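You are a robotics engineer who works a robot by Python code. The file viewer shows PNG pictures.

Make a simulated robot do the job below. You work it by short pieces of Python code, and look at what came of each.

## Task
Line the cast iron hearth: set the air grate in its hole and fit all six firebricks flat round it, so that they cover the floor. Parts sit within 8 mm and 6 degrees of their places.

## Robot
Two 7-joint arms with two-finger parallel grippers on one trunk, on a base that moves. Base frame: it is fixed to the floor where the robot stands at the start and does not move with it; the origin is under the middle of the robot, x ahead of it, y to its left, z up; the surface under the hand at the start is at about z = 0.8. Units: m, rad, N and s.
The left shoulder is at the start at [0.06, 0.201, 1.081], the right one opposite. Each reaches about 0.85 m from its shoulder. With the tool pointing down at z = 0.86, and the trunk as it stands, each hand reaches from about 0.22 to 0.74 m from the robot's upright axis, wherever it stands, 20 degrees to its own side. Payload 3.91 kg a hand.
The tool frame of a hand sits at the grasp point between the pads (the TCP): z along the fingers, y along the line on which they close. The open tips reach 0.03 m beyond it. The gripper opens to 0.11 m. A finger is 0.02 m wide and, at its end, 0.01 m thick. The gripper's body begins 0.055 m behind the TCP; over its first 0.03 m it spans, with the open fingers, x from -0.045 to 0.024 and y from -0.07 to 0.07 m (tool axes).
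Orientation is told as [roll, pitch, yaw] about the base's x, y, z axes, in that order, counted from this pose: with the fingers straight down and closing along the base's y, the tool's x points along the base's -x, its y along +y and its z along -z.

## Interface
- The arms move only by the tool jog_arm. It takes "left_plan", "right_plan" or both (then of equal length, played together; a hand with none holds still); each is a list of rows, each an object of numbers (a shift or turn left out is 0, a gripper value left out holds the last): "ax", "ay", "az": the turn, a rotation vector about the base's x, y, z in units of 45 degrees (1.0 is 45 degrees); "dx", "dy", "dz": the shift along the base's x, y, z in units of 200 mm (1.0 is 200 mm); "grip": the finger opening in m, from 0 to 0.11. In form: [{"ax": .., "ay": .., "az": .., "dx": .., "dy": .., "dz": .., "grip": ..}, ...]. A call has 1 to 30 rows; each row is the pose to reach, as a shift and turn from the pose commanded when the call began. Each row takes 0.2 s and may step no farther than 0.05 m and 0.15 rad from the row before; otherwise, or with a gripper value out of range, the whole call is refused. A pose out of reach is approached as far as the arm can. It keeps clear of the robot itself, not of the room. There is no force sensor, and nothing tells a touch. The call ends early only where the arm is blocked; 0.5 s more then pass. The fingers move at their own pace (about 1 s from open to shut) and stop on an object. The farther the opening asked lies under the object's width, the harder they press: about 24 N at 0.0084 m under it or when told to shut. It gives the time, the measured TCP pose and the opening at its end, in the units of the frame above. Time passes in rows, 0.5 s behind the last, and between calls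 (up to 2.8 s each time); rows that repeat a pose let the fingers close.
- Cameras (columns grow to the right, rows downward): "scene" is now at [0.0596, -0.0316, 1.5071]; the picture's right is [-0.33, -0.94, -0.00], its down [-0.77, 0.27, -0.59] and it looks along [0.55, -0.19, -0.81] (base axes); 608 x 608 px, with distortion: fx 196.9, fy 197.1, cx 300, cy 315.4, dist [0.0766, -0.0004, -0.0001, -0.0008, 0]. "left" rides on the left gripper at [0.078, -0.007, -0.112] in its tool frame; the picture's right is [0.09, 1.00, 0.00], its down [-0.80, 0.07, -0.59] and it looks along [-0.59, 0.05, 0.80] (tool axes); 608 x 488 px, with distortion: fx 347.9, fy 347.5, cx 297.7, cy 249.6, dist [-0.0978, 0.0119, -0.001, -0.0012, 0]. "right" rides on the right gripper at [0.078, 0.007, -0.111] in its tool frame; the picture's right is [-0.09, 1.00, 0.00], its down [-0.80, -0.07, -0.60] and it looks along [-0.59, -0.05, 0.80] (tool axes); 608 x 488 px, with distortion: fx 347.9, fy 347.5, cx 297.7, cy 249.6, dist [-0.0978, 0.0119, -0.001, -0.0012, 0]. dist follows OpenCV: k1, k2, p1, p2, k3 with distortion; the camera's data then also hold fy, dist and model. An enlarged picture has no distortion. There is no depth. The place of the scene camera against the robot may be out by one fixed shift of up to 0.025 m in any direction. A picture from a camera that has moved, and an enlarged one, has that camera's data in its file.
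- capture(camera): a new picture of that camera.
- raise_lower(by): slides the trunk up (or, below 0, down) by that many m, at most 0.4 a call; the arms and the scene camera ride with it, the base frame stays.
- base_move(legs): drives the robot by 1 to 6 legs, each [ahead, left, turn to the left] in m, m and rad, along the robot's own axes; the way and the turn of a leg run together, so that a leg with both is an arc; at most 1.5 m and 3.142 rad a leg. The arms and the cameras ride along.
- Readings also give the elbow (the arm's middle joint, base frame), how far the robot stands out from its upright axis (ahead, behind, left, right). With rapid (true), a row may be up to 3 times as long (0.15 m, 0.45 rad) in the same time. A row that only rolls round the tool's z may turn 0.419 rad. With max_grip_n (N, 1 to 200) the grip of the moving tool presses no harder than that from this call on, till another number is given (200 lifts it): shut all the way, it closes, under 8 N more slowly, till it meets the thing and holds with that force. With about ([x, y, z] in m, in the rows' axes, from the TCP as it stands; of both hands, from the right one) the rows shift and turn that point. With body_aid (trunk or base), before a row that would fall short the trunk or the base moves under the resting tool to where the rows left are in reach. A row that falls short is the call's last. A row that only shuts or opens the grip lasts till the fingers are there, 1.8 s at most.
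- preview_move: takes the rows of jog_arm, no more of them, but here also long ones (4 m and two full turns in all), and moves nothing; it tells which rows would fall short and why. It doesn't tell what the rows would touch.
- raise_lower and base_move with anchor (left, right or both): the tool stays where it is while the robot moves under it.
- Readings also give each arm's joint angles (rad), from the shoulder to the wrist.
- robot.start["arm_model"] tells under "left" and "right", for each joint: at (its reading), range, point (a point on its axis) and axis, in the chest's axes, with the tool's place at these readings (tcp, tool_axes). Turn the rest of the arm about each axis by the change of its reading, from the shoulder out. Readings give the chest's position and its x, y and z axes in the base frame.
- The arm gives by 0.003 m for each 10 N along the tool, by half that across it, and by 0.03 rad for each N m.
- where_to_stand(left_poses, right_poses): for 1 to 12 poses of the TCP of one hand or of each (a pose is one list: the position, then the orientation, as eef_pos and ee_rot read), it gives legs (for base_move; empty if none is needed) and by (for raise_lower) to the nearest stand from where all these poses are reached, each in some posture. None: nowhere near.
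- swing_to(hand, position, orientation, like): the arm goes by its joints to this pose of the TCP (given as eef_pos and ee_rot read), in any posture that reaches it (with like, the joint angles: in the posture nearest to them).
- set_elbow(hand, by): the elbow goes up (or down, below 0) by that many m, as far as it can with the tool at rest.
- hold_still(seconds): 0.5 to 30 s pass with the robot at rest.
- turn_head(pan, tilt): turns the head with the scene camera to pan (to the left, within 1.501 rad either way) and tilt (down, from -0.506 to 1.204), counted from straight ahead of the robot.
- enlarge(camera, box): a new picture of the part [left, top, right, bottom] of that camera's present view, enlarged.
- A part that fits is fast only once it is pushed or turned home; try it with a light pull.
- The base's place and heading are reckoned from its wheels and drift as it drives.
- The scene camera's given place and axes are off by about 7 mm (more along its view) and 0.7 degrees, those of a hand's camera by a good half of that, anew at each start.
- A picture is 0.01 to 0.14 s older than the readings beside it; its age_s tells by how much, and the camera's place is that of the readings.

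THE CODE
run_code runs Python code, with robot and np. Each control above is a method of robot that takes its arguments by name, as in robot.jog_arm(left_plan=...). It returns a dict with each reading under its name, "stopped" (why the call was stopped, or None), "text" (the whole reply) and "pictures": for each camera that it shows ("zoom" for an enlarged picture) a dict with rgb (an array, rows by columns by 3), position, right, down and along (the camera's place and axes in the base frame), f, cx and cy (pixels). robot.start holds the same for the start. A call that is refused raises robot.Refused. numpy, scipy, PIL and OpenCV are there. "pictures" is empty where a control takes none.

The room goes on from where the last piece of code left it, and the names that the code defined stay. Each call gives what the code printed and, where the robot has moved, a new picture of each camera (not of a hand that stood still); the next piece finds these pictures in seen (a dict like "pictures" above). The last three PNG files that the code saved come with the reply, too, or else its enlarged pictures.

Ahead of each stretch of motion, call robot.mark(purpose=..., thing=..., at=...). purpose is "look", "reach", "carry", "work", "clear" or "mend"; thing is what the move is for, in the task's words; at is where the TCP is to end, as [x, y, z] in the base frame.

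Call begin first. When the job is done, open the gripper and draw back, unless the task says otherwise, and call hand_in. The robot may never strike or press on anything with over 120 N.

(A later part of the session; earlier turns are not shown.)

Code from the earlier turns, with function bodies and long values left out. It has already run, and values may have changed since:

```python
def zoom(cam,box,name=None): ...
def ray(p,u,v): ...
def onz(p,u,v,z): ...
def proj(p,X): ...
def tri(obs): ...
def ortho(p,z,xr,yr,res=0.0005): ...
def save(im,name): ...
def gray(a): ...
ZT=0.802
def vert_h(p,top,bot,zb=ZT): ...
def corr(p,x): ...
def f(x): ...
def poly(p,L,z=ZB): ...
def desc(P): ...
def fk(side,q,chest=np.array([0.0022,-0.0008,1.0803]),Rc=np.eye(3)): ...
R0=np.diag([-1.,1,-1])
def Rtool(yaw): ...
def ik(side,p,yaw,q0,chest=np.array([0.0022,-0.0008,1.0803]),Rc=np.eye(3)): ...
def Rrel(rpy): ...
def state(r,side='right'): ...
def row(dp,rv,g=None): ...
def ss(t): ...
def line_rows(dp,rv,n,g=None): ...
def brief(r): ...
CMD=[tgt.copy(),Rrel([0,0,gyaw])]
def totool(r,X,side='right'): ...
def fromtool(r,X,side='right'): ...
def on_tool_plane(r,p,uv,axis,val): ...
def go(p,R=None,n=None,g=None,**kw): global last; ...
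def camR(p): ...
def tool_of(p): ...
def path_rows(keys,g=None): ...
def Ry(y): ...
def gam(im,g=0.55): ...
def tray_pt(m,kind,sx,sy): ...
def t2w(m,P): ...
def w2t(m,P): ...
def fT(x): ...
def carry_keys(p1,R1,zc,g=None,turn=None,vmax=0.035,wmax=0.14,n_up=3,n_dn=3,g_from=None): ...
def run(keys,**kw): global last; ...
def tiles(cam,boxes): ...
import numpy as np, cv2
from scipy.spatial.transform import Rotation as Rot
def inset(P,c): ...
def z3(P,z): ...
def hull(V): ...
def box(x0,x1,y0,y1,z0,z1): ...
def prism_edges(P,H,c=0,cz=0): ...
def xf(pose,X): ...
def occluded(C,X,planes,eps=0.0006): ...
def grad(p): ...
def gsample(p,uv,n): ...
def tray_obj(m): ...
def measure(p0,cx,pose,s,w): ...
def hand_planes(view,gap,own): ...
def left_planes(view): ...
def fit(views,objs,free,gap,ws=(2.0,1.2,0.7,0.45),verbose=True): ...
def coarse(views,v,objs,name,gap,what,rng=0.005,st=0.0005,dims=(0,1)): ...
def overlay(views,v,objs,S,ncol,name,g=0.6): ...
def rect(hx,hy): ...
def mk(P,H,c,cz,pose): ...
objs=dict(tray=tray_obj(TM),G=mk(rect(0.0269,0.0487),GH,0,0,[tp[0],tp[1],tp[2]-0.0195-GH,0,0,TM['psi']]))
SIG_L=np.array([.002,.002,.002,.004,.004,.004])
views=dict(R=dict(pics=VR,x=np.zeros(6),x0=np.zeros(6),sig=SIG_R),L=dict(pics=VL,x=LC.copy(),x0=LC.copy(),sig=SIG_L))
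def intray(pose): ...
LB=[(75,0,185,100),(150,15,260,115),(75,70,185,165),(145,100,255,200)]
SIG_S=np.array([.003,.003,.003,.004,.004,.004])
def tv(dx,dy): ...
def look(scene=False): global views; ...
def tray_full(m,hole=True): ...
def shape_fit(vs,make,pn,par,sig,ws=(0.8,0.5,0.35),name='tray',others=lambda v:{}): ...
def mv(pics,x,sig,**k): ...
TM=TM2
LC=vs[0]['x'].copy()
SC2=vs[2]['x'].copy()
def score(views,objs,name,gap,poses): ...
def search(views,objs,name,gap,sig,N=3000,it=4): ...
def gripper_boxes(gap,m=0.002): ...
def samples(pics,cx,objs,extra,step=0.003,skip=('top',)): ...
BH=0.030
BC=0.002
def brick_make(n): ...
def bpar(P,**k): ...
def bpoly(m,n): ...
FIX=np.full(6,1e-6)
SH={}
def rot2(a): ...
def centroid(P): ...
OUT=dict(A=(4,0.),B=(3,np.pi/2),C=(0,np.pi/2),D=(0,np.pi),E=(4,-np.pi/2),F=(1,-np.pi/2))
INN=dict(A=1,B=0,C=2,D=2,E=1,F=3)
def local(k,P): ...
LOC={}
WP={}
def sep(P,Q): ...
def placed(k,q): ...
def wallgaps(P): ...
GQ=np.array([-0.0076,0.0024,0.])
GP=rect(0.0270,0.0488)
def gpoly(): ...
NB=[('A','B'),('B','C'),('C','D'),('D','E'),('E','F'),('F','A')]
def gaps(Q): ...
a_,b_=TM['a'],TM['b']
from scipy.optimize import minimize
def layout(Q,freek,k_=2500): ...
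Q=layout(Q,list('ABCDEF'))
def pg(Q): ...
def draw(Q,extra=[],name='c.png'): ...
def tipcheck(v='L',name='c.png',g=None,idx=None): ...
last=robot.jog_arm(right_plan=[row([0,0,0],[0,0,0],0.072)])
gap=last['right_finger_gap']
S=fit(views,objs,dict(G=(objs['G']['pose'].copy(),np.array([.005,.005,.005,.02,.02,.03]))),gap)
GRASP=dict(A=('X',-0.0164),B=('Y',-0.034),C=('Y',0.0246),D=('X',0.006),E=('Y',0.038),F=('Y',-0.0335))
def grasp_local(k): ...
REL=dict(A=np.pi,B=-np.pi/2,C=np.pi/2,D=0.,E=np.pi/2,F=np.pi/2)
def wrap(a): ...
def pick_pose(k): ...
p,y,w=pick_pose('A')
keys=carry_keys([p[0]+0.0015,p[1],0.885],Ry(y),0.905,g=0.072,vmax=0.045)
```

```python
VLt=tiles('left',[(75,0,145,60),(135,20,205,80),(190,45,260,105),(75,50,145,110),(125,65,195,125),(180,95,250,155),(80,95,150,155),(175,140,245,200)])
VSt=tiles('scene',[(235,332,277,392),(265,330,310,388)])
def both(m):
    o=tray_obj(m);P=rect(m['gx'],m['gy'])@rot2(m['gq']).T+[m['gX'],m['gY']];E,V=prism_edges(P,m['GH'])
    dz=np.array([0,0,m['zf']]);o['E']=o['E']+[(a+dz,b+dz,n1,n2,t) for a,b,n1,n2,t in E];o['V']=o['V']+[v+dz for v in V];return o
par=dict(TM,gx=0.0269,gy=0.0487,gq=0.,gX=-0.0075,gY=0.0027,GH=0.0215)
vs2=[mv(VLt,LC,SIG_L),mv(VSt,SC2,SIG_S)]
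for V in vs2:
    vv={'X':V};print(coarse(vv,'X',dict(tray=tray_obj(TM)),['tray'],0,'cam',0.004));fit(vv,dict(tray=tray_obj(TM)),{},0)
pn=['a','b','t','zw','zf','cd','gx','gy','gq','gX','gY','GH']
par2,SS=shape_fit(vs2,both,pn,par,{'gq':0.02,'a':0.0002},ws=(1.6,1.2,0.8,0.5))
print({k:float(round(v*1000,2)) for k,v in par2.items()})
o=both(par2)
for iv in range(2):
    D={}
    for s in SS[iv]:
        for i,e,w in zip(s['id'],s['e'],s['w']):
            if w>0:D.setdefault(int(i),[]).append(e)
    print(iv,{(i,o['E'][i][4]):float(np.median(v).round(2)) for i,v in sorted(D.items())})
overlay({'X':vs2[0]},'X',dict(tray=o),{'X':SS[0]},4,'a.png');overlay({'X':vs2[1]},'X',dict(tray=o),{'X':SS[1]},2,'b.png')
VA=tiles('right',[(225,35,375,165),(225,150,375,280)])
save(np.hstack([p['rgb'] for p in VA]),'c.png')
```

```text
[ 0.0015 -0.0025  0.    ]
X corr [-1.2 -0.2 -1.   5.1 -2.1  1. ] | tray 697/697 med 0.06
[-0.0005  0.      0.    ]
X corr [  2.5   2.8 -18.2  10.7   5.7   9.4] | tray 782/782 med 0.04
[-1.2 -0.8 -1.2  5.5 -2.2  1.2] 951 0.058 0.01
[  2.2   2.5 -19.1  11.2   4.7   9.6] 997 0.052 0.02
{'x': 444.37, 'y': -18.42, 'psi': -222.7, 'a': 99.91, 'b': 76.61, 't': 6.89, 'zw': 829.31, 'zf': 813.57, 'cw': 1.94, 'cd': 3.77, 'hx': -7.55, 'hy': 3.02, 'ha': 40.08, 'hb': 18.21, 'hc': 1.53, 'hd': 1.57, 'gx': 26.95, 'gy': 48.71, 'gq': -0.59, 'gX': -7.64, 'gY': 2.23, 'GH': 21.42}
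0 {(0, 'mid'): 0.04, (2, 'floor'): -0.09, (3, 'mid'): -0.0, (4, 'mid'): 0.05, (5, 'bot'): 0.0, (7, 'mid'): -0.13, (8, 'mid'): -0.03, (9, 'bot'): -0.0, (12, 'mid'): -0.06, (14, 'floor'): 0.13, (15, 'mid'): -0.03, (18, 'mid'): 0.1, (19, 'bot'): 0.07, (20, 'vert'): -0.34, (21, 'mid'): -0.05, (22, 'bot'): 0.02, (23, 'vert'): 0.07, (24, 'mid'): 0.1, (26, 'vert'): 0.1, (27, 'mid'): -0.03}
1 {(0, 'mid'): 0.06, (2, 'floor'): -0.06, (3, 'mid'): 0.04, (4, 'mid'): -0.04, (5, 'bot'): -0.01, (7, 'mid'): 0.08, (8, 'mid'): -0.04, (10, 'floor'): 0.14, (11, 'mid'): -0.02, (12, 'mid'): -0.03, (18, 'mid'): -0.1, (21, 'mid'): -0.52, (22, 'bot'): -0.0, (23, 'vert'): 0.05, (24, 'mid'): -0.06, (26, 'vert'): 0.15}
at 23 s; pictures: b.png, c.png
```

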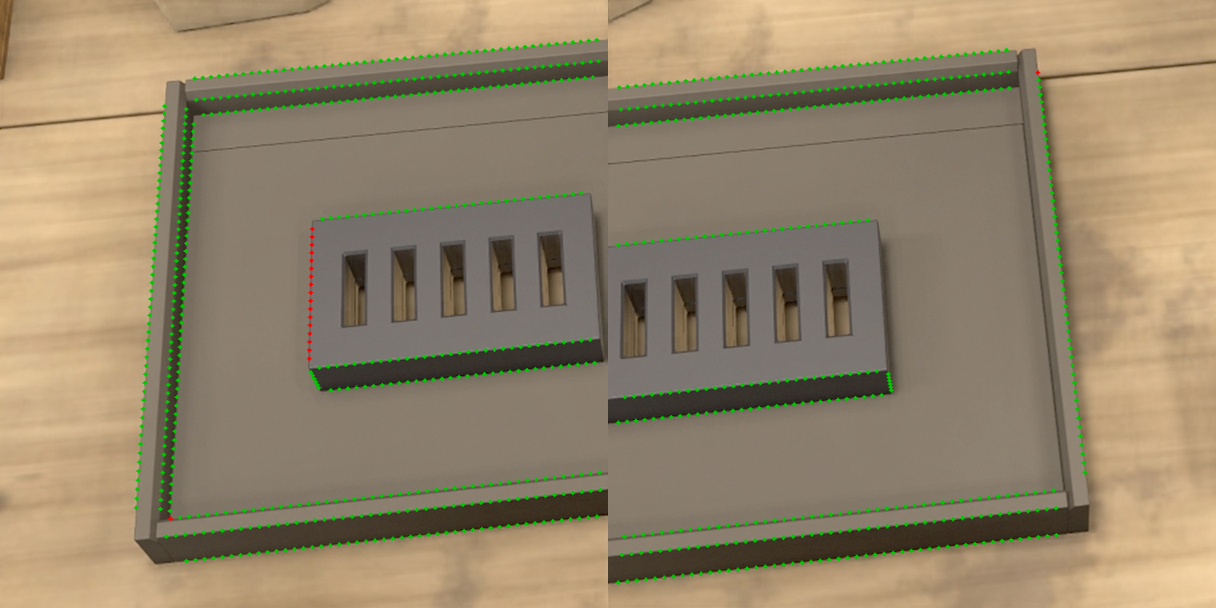

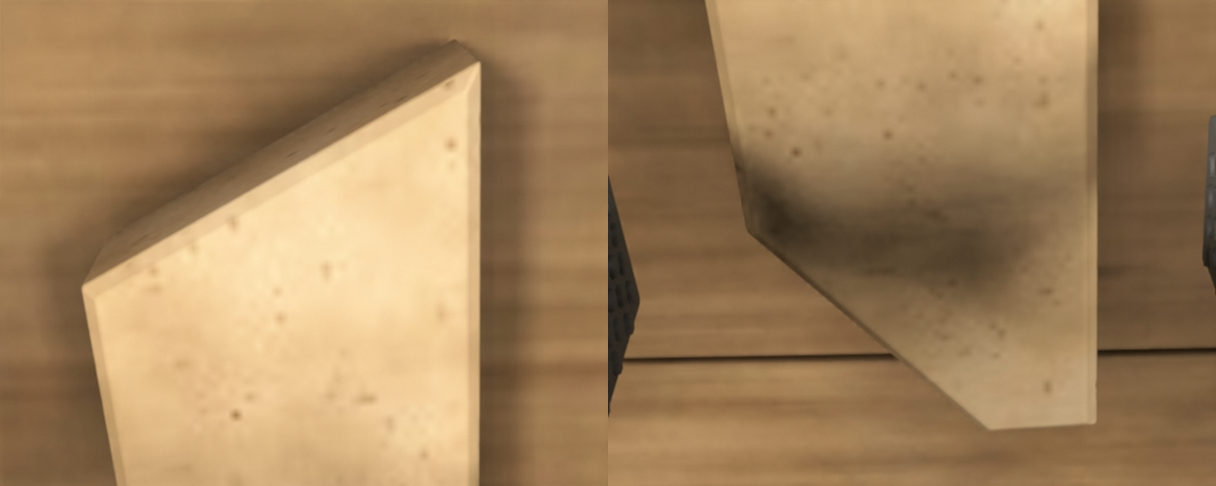

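```python
TM={k:par2[k] for k in TM};LC=vs2[0]['x'].copy();SC2=vs2[1]['x'].copy();GH=par2['GH'];GQ=np.array([par2['gX'],par2['gY'],0.]);GP=rect(par2['gx'],par2['gy'])
objs=dict(tray=tray_obj(TM),G=mk(GP,GH,0,0,np.r_[t2w(TM,GQ[None,:2])[0],TM['zf'],0,0,TM['psi']]))
def refit_brick(k,pics,gap,extra=[],freeH=False,name='a.png'):
    n=len(SH[k]);V=mv(pics,np.zeros(6),FIX,gap=gap)
    o={k:mk(SH[k],BH,BC,BC,[0,0,ZT,0,0,0])}
    d=coarse({'R':V},'R',o,[k],gap,'obj',0.006)
    m0=bpar(SH[k]+d[:2],H=BH)
    m,SS=shape_fit([V]+[dict(e,x=e['x'].copy()) for e in extra],brick_make(n),[a+str(i) for i in range(n) for a in'xy']+(['H','c','cz'] if freeH else []),dict(m0,topall=freeH),{'H':0.001,'c':0.0005,'cz':0.0005},ws=(1.2,0.8,0.5,0.35),name='b')
    overlay({'X':V},'X',dict(b=brick_make(n)(m)),{'X':SS[0]},len(pics),name,g=1.0)
    P=bpoly(m,n);print(k,d,{q:round(m[q]*1000,2) for q in('H','c','cz')},desc(P));return P
BH=0.029
P=refit_brick('A',VA,0.072,freeH=True)
PA=P
L_,W_=local('A',P);print((L_*1000).round(1));print((LOC['A']*1000).round(1))
tp,tR=tool_of(VA[0]);print(tp,tR.as_euler('xyz'))
```

```text
[-0.  0. -0. -0.  0.  0.] 209 0.024 0.03
A [-0.0005  0.      0.    ] {'H': np.float64(28.68), 'c': np.float64(1.77), 'cz': np.float64(1.83)} ('L', array([ 56.6,  55.2,  53.6,  18.8, 118.6]), 'A', array([ 67.8, 112.4, 140.9, 129.6,  89.3]), 'area', 4952)
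[[ 58.7 -23.1]
 [ 37.3  29.3]
 [-17.9  29.4]
 [-59.7  -4.3]
 [-59.9 -23.1]]
[[ 58.7 -23.2]
 [ 36.8  29.5]
 [-17.5  29.6]
 [-59.3  -4. ]
 [-59.7 -23.2]]
[ 0.39272508 -0.37181101  0.88523618] [-0.00043167  0.00107686 -0.1418207 ]
at 23 s; pictures: a.png
```

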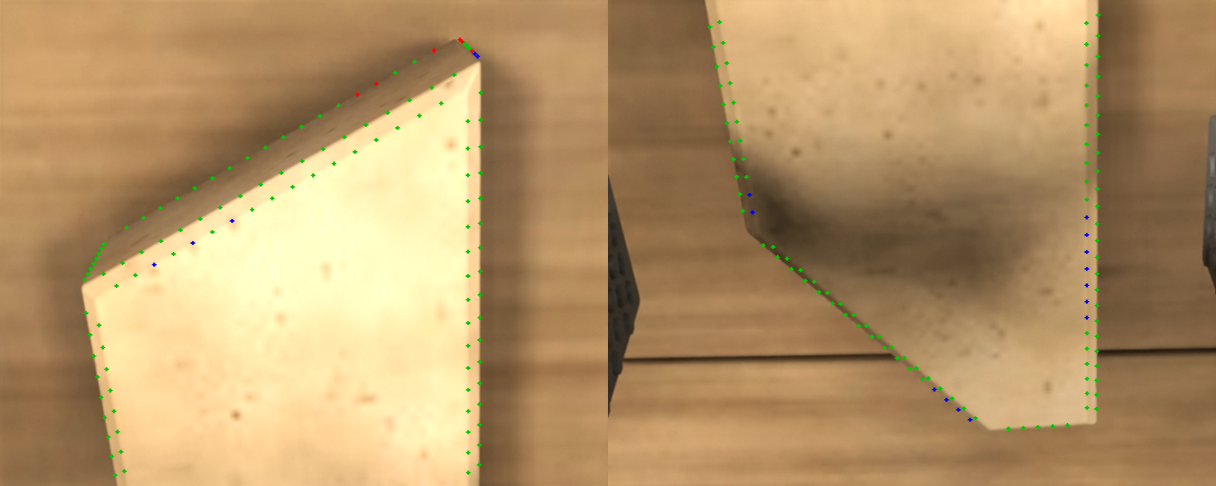

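```python
BH=0.0287;BC=0.0018
def grasp(k,P,pic,zt=0.852,op=None):
    SH[k]=P;LOC[k],WP[k]=local(k,P)
    p,y,w=pick_pose(k);tp,tR=tool_of(pic)
    t=CMD[0]+np.r_[p-tp[:2],zt-tp[2]]
    Rn=Ry(CMD[1].as_euler('xyz')[2]+wrap(y-tR.as_euler('xyz')[2]))
    print('corr',(t-CMD[0]).round(4),np.degrees(wrap(y-tR.as_euler('xyz')[2])).round(2))
    dR=(Rn*CMD[1].inv()).as_rotvec();keys=[]
    for s,sz in[(0.5,0.15),(0.9,0.5),(1,0.85),(1,1)]:keys.append((CMD[0]+(t-CMD[0])*[s,s,sz],Rot.from_rotvec(dR*s)*CMD[1],None))
    keys.append((t,Rn,round(w-0.014,4)))
    robot.mark(purpose='reach',thing='firebrick',at=t.tolist())
    return run(keys)
grasp('A',PA,VA[0])
HB_=[(205,20,395,172),(205,160,395,312)]
VH=tiles('right',HB_);save(np.hstack([p['rgb'] for p in VH]),'c.png')
```

```text
corr [-0.0023  0.0005 -0.0332] -0.55
{'stopped': None, 'time_s': 25.2, 'right_eef_pos': [0.3884, -0.3698, 0.8527], 'right_ee_rot': [-0.002, 0.003, -0.157], 'right_finger_gap': 0.0524, 'right_joint angles': [0.333, 0.456, -0.304, 2.178, -0.463, 0.361, -0.016], 'right_elbow': [0.2802, -0.3504, 1.3508], 'chest position': [0.0799, 0.001, 1.0814]}
at 25 s; pictures: scene, right, c.png
```

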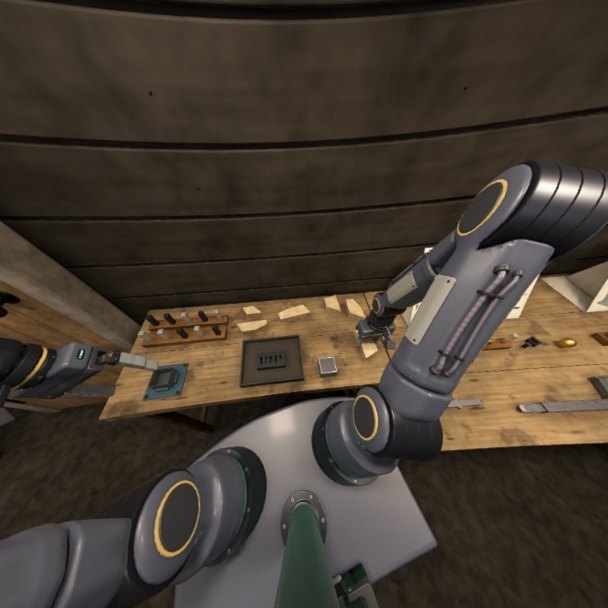

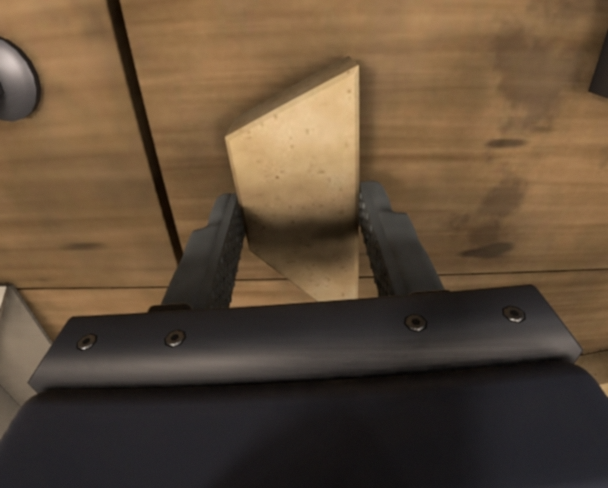

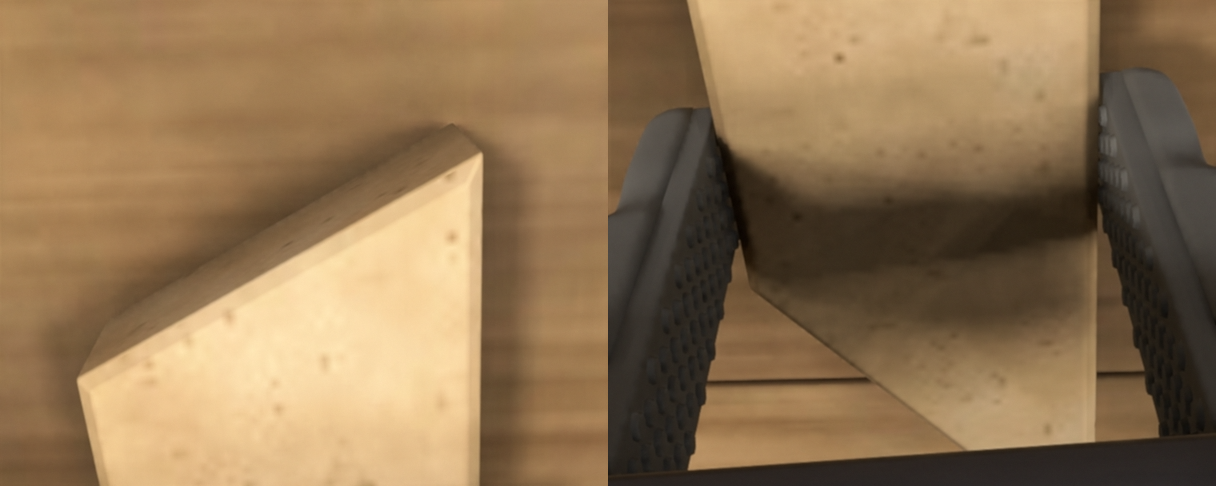

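```python
def T4(p,R):
    M=np.eye(4);M[:3,:3]=R.as_matrix();M[:3,3]=p;return M
def P4(pose):return T4(pose[:3],Rot.from_euler('xyz',pose[3:]))
def pose6(M):return np.r_[M[:3,3],Rot.from_matrix(M[:3,:3]).as_euler('xyz')]
def brick_obj(k,pose):
    o=mk(LOC[k],BH,BC,BC,pose);o['skip']=();return o
def in_hand(k,pics):
    gap=last['right_finger_gap'];vv=dict(R=mv(pics,np.zeros(6),FIX));o={k:brick_obj(k,np.r_[WP[k][:2],ZT,0,0,WP[k][2]])}
    coarse(vv,'R',o,[k],gap,'obj',0.004)
    S=fit(vv,o,{k:(o[k]['pose'].copy(),np.array([.005,.005,.002,.01,.01,.03]))},gap)
    overlay(vv,'R',o,S,2,'c.png',g=1)
    M=np.linalg.inv(T4(*tool_of(pics[0])))@P4(o[k]['pose']);print('pose',o[k]['pose'].round(4),'in hand',pose6(M).round(4));return M
def target_pose(q,z):return np.r_[t2w(TM,q[None,:2])[0],z,0,0,TM['psi']+q[2]]
MH=in_hand('A',VH)
Q['A']=np.r_[-TM['b']+0.0003-LOC['A'][:,0].min(),(-TM['a']-LOC['A'][:,1].min()+GQ[1]-GP[1,1]-LOC['A'][:,1].max())/2,0]
pg({'A':Q['A']})
def tool_target(q,z):
    M=P4(target_pose(q,z))@np.linalg.inv(MH);return M[:3,3],Rot.from_matrix(M[:3,:3])
t,Rn=tool_target(Q['A']+[0.004,-0.0004,0],0.839);print(t,np.degrees(Rn.as_euler('xyz')))
Rn=Ry(Rn.as_euler('xyz')[2]-0.003)
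keys=carry_keys(t,Rn,0.915,wmax=0.24,turn=(Rn.as_euler('xyz')[2]-CMD[1].as_euler('xyz')[2])%(2*np.pi))
print(len(keys),robot.preview_move(right_plan=path_rows(keys))['text'])
```

```text
R corr [ 0. -0. -0. -0.  0. -0.] | A 90/91 med 0.02
pose [ 0.3904 -0.3665  0.8028 -0.001   0.0004  2.9899] in hand [-0.0006  0.0032 -0.0494 -0.0014  0.0044  3.1406]
{'A-near': 0.3, 'A-right': 0.4, 'A-G': 0.4}
[ 0.41515548 -0.08732702  0.88841626] [ -0.07895044   0.25157653 167.29767222]
23 every row is in reach
at 25 s; pictures: scene, c.png
```

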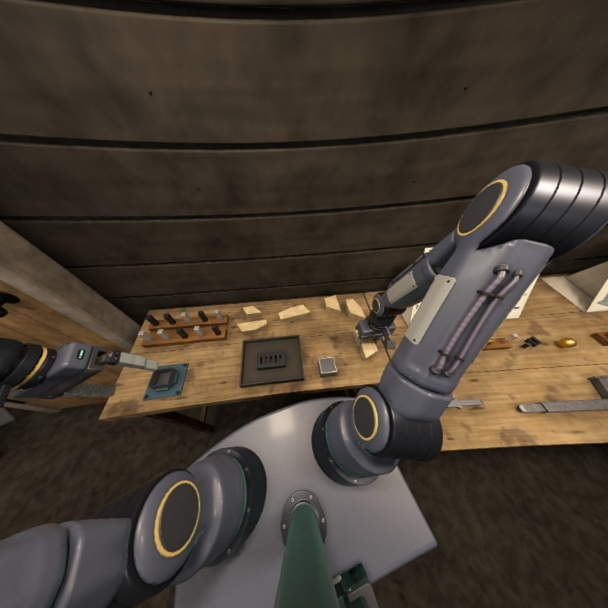

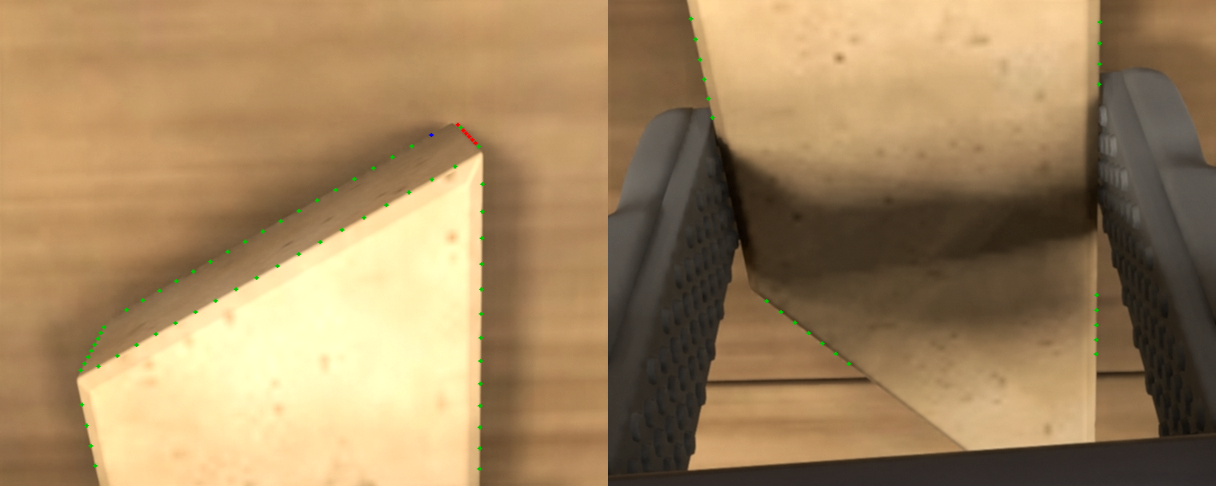

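```python
robot.mark(purpose='carry',thing='firebrick',at=[float(t[0]),float(t[1]),0.866])
try: run(keys)
except robot.Refused as e:
    print('refused',e)
def survey(k,show=True,scene=True,held=True,srch=None):
    global S,views
    look();gap=last['right_finger_gap']
    if scene:views['S']=dict(pics=tiles('scene',[(235,332,277,392),(265,330,310,388)]),x=SC2.copy(),x0=SC2.copy(),sig=SIG_S)
    if held:objs[k]=brick_obj(k,pose6(T4(*tool_of(views['R']['pics'][0]))@MH))
    fixed=[n for n in objs if n!=k];objs[k]['blind']=True
    print([coarse(views,v,objs,fixed,gap,'cam',0.005)[:2] for v in views])
    fit(views,objs,{},gap,verbose=False)
    if held:objs[k]=brick_obj(k,pose6(T4(*tool_of(corr(views['R']['pics'][0],views['R']['x'])))@MH))
    objs[k]['blind']=False
    p0=objs[k]['pose'].copy()
    if srch is not None:search(views,objs,k,gap,srch)
    S=fit(views,objs,{k:(p0,np.array([.003,.003,.003,.02,.02,.02]))},gap,ws=(1.5,1.0,0.7,0.45))
    print('pred',intray(p0));print('fit ',intray(objs[k]['pose']),'target',(Q[k][:2]*1000).round(2))
    report(k)
    if show:
        overlay(views,'R',objs,S,3,'a.png');overlay(views,'L',objs,S,2,'b.png')
        if scene:overlay(views,'S',objs,S,2,'c.png')
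def qof(k):
    po=objs[k]['pose'];return np.r_[w2t(TM,po[:2])[0],wrap(po[5]-TM['psi'])]
def report(k):
    pg({n:qof(n) for n in objs if n in LOC})
    tp,tR=tool_of(corr(views['R']['pics'][0],views['R']['x']));print('tool',tp.round(4),tR.as_euler('xyz').round(4),'cmd',CMD[0].round(4),CMD[1].as_euler('xyz').round(4))
    print('bottom z',(xf(objs[k]['pose'],z3(LOC[k],0))[:,2]*1000).round(1))
if last['time_s']>26: survey('A')
```

```text
refused row 7 steps farther than a row can; nothing moved
at 25 s; pictures: scene
```

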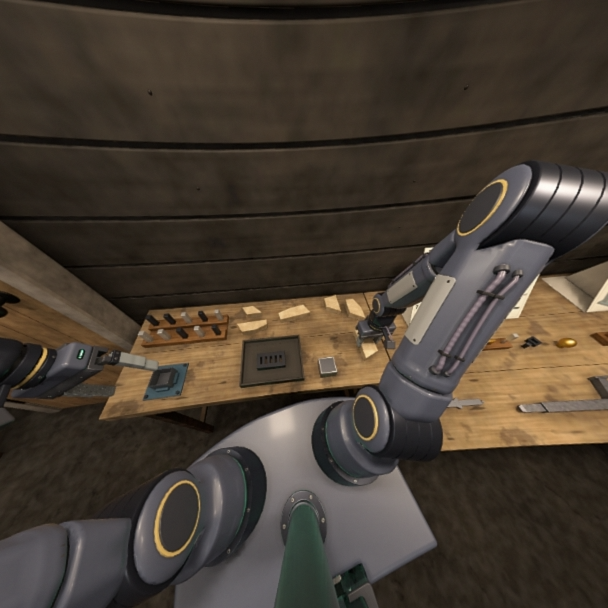

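```python
def carry_keys(p1,R1,zc,g=None,turn=None,vmax=0.04,wmax=0.147,n_up=3,n_dn=3,g_from=None):
    p0=CMD[0].copy();Ra=CMD[1];p1=np.array(p1,float)
    e0=Ra.as_euler('xyz');e1=R1.as_euler('xyz')
    if turn is None: turn=wrap(e1[2]-e0[2])
    T0=Ry(-e0[2])*Ra;T1=Ry(-e1[2])*R1
    D=np.linalg.norm((p1-p0)[:2])
    nv=max(3,D/vmax,abs(turn)/wmax);nm=int(np.ceil(nv+3));a=min(0.5,3/nm)
    def prof(t):
        t=np.clip(t,0,1);v=1/(1-a)
        return float(np.where(t<a,v*t*t/(2*a),np.where(t>1-a,1-v*(1-t)**2/(2*a),v*(t-a/2))))
    o_up=max(n_up-1,0);o_dn=max(n_dn-1,0);N=o_up+nm+o_dn;keys=[]
    for i in range(1,N+1):
        s=prof((i-o_up)/nm);p=p0+(p1-p0)*s
        p[2]=p0[2]+(zc-p0[2])*ss(i/(n_up+1))+(p1[2]-zc)*ss((i-(N-n_dn-1))/(n_dn+1))
        Tt=Rot.from_rotvec((T1*T0.inv()).as_rotvec()*s)*T0
        keys.append((p,Ry(e0[2]+turn*s)*Tt,g if (g_from is None or i>n_up) else g_from))
    return keys
keys=carry_keys(t,Rn,0.915,turn=(Rn.as_euler('xyz')[2]-CMD[1].as_euler('xyz')[2])%(2*np.pi));print(len(keys))
robot.mark(purpose='carry',thing='firebrick',at=[float(t[0]),float(t[1]),0.866])
run(keys)
survey('A')
```

```text
28
{'stopped': None, 'time_s': 31.1, 'right_eef_pos': [0.4129, -0.0877, 0.8884], 'right_ee_rot': [0.003, -0.007, 2.913], 'right_finger_gap': 0.0524, 'right_joint angles': [-0.04, 0.684, 0.408, 2.197, -0.976, 0.716, -1.648], 'right_elbow': [0.3484, -0.2798, 1.3315], 'chest position': [0.0821, 0.0006, 1.0809]}
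[array([-0.0015, -0.0025]), array([-0.0005, -0.0015]), array([-0.0005, -0.    ])]
R corr [ 1.   1.4  1.9 -2.8 -1.  -7.4] | tray 219/230 med 0.06 | G 122/124 med 0.14 | A 94/94 med 0.12
L corr [-0.2 -0.2 -0.9  6.4 -1.6  1.2] | tray 581/583 med 0.04 | G 357/357 med 0.05 | A 118/132 med 0.21
S corr [  1.8   2.2 -19.8  11.7   3.8   9.4] | tray 542/542 med 0.05 | G 168/168 med 0.07 | A 88/89 med 0.16
pred [-15.24 -76.43 841.17  -0.42   0.54  -0.2 ]
fit  [-15.29 -76.42 841.91   0.54   1.11  -0.44] target [-16.42 -76.35]
{'A-near': 1.3, 'A-right': -0.1, 'A-G': 0.4}
tool [ 0.4129 -0.0865  0.8909] [ 0.0059 -0.0037  2.9151] cmd [ 0.4152 -0.0873  0.8884] [0.     0.     2.9169]
bottom z [840.6 841.5 842.5 843.  842.9]
at 31 s; pictures: scene, right, a.png, b.png, c.png
```

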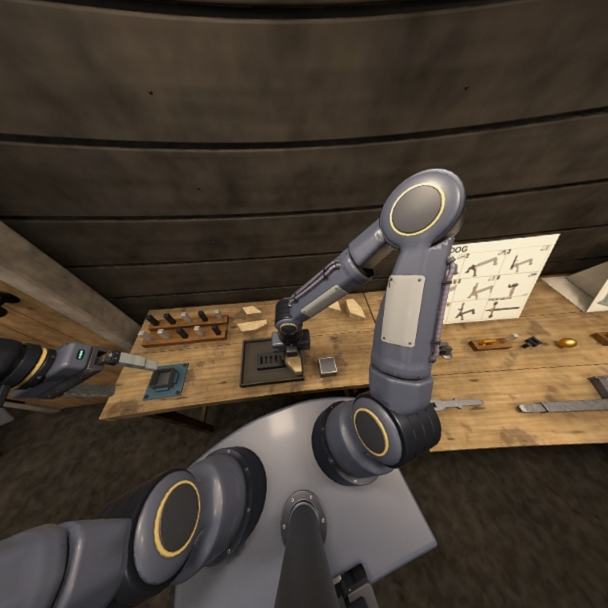

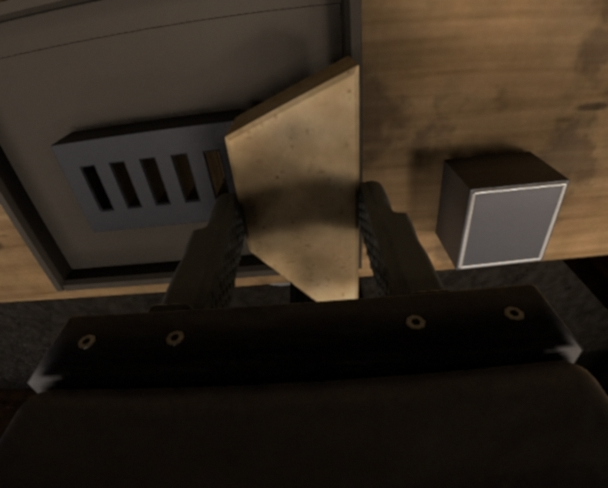

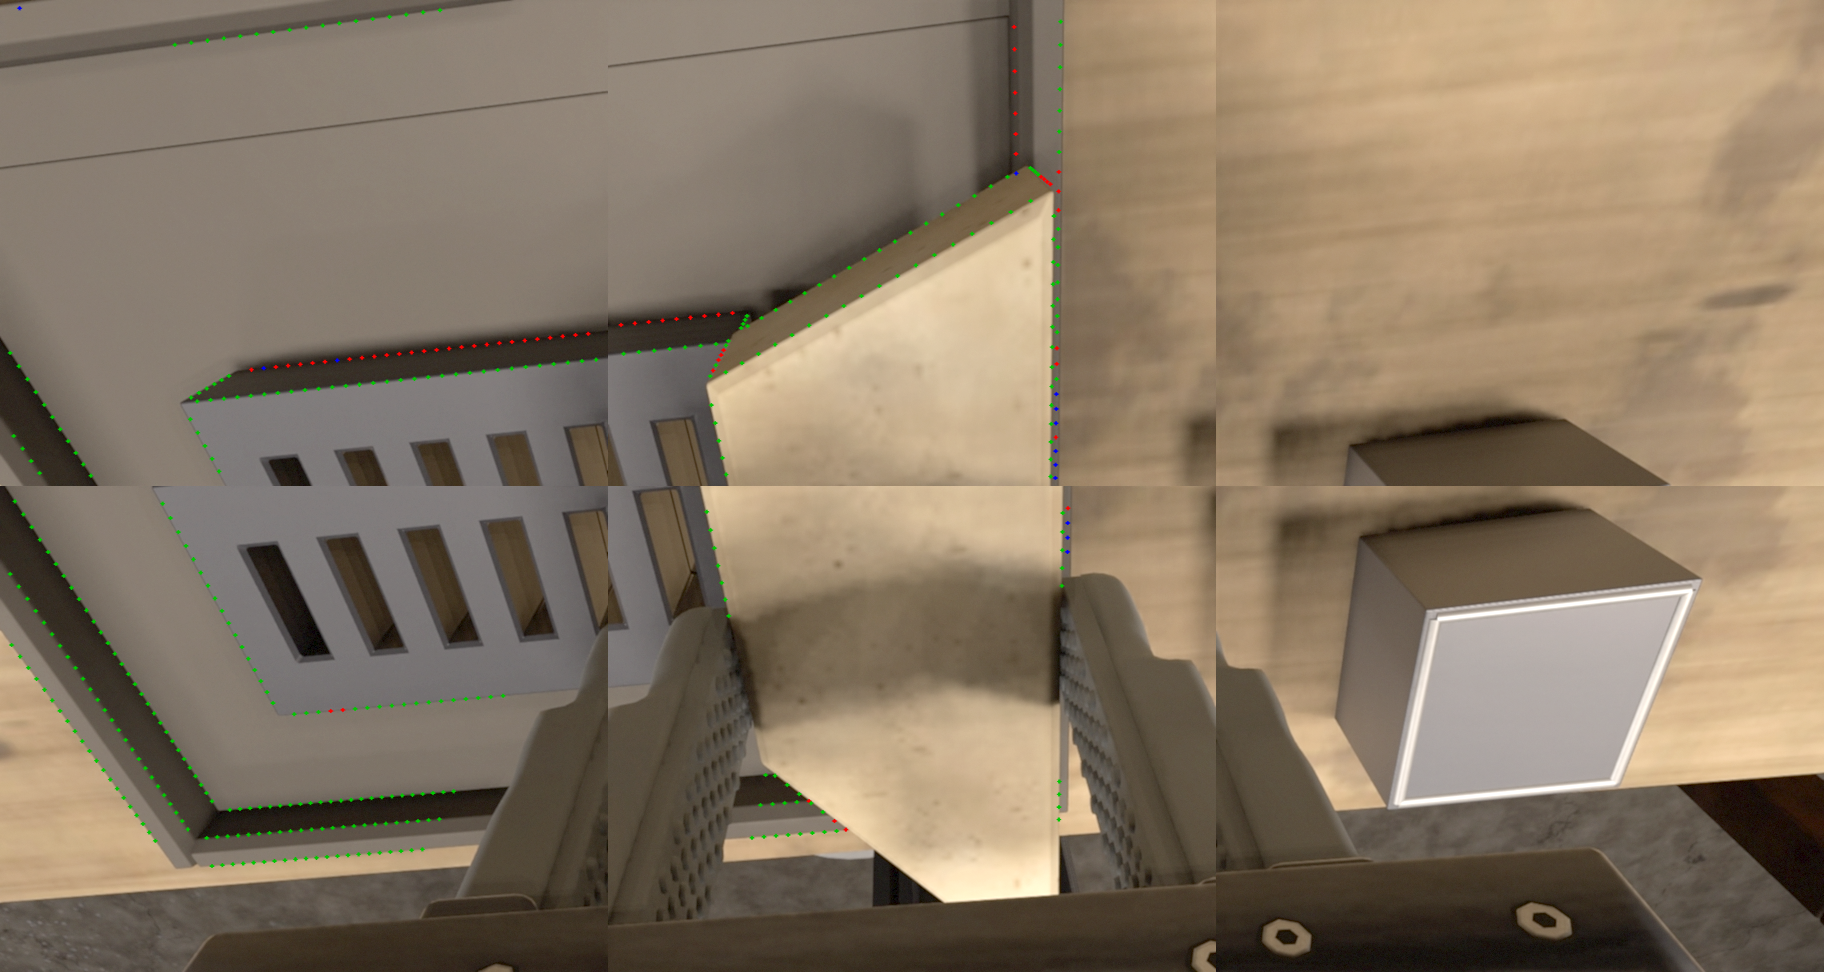

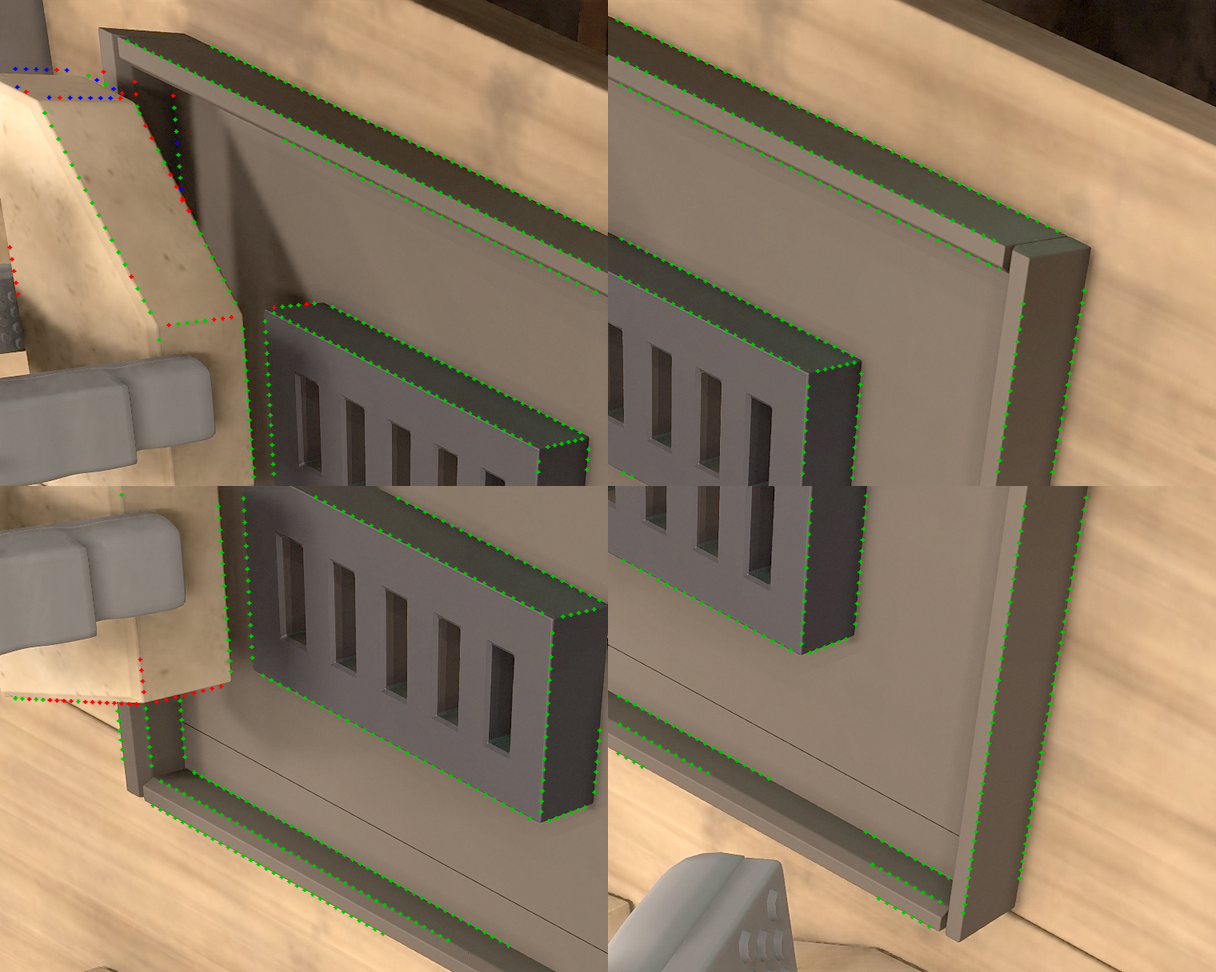

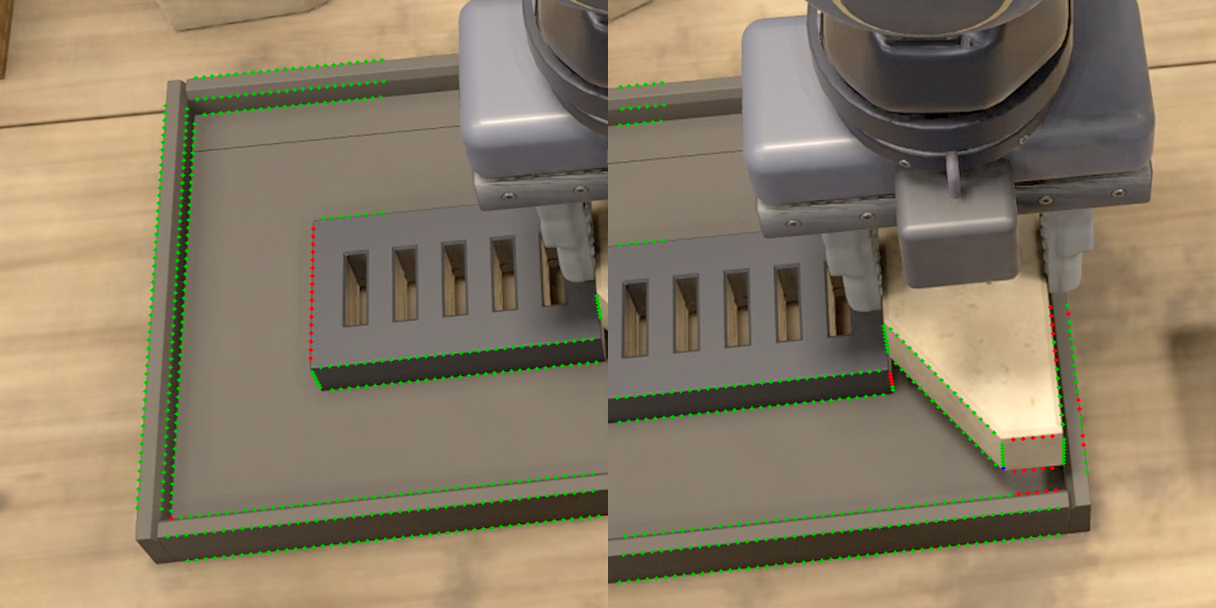

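```python
def mk(P,H,c,cz,pose,tb=0.):
    E,V=prism_edges(P,H,c,cz)
    if tb:
        Pb=inset(P,tb);n=len(P)
        def mvb(X):
            if abs(X[2])>1e-9:return X
            return np.r_[Pb[np.linalg.norm(P-X[:2],axis=1).argmin()],0]
        E=[(mvb(a),mvb(b),n1,n2,t) for a,b,n1,n2,t in E];V=[np.array([mvb(x) for x in V[0]])]
    return dict(E=E,V=V,pose=np.array(pose,float),P=P,H=H)
TB=0.0005
def brick_obj(k,pose):
    o=mk(LOC[k],BH,BC,BC,pose,TB);o['skip']=();return o
def move_cam(p,M):
    q=dict(p);q['position']=M[:3,:3]@p['position']+M[:3,3]
    for a in('right','down','along'):q[a]=M[:3,:3]@p[a]
    return q
def reshape(k,hover,free=(),show=True):
    global BH,TB,BC
    po=objs[k]['pose'];n=len(LOC[k]);gap=last['right_finger_gap']
    def make(m):
        o=mk(bpoly(m,n),m['H'],m['c'],m['c'],[po[0],po[1],m['pz'],m['rx'],m['ry'],po[5]],m['tb']);o['skip']=();return o
    oth={a:dict(o,blind=True) for a,o in objs.items() if a!=k}
    T=np.array([.0002]*3+[.0005]*3);Rv=dict(views['R'],gap=gap)
    vs=[mv(views['R']['pics'],views['R']['x'],T*2,gap=gap,others=oth)]+[mv(views[v]['pics'],views[v]['x'],T,hand=Rv,others=oth) for v in views if v!='R']
    M=P4(po)@np.linalg.inv(P4(np.r_[WP[k][:2],ZT,0,0,WP[k][2]]))
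    hv=mv([move_cam(p,M) for p in hover],np.zeros(6),np.array([.003]*3+[.02]*3),gap=0.072)
    fit({'R':hv},{k:objs[k]},{},0.072,verbose=False)
    m0=bpar(LOC[k],H=BH,c=BC,pz=po[2],rx=po[3],ry=po[4],tb=TB)
    m,SS=shape_fit(vs+[hv],make,[a+str(i) for i in range(n) for a in'xy']+['pz','rx','ry']+list(free),m0,{'H':0.001,'tb':0.001,'c':0.0003,'rx':0.02,'ry':0.02},ws=(1.8,1.2,0.8,0.5),name=k)
    P=bpoly(m,n);print({q:float(round(m[q]*1000,2)) for q in('H','c','tb','pz','rx','ry')},desc(P))
    L_,W_=local(k,P);print((L_*1000).round(1).tolist(),'was',(LOC[k]*1000).round(1).tolist())
    if show:
        for V,Sv,nm,nc in zip(vs,SS,('a.png','b.png','c.png'),(3,2,2)):overlay({'X':V},'X',{k:make(m)},{'X':Sv},nc,nm)
    M=P4(make(m)['pose'])@P4(np.r_[W_[:2],0,0,0,W_[2]])
    return m,L_,pose6(M)
LB0=LB
views['L']['pics']=views['L']['pics']+tiles('left',[(50,0,130,70),(50,55,130,125)])
m,L_,po=reshape('A',VA,free=('H','tb'))
print(intray(po))
```

```text
[ 0.6  1.4  1.6 -2.9 -0.7 -7.4] 92 0.058 0.0
[-0.2 -0.2 -0.9  6.4 -1.7  1.4] 283 0.073 0.04
[  1.8   2.1 -19.8  11.5   3.5   9.3] 88 0.057 0.02
[-2.1  1.2 -0.2 -5.5 -8.9  2.1] 130 0.033 0.04
{'H': 29.35, 'c': 1.8, 'tb': 0.05, 'pz': 841.62, 'rx': -0.63, 'ry': 11.3} ('L', array([ 56.2,  54.5,  53. ,  19.1, 117. ]), 'A', array([ 67.8, 112.5, 140.9, 128.8,  90. ]), 'area', 4868)
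[[58.1, -23.0], [36.9, 29.1], [-17.6, 29.3], [-58.9, -3.9], [-58.9, -23.0]] was [[58.7, -23.1], [37.3, 29.3], [-17.9, 29.4], [-59.7, -4.3], [-59.9, -23.1]]
[-15.   -76.65 841.62  -0.03   0.65  -0.33]
at 31 s; pictures: a.png, b.png, c.png
```

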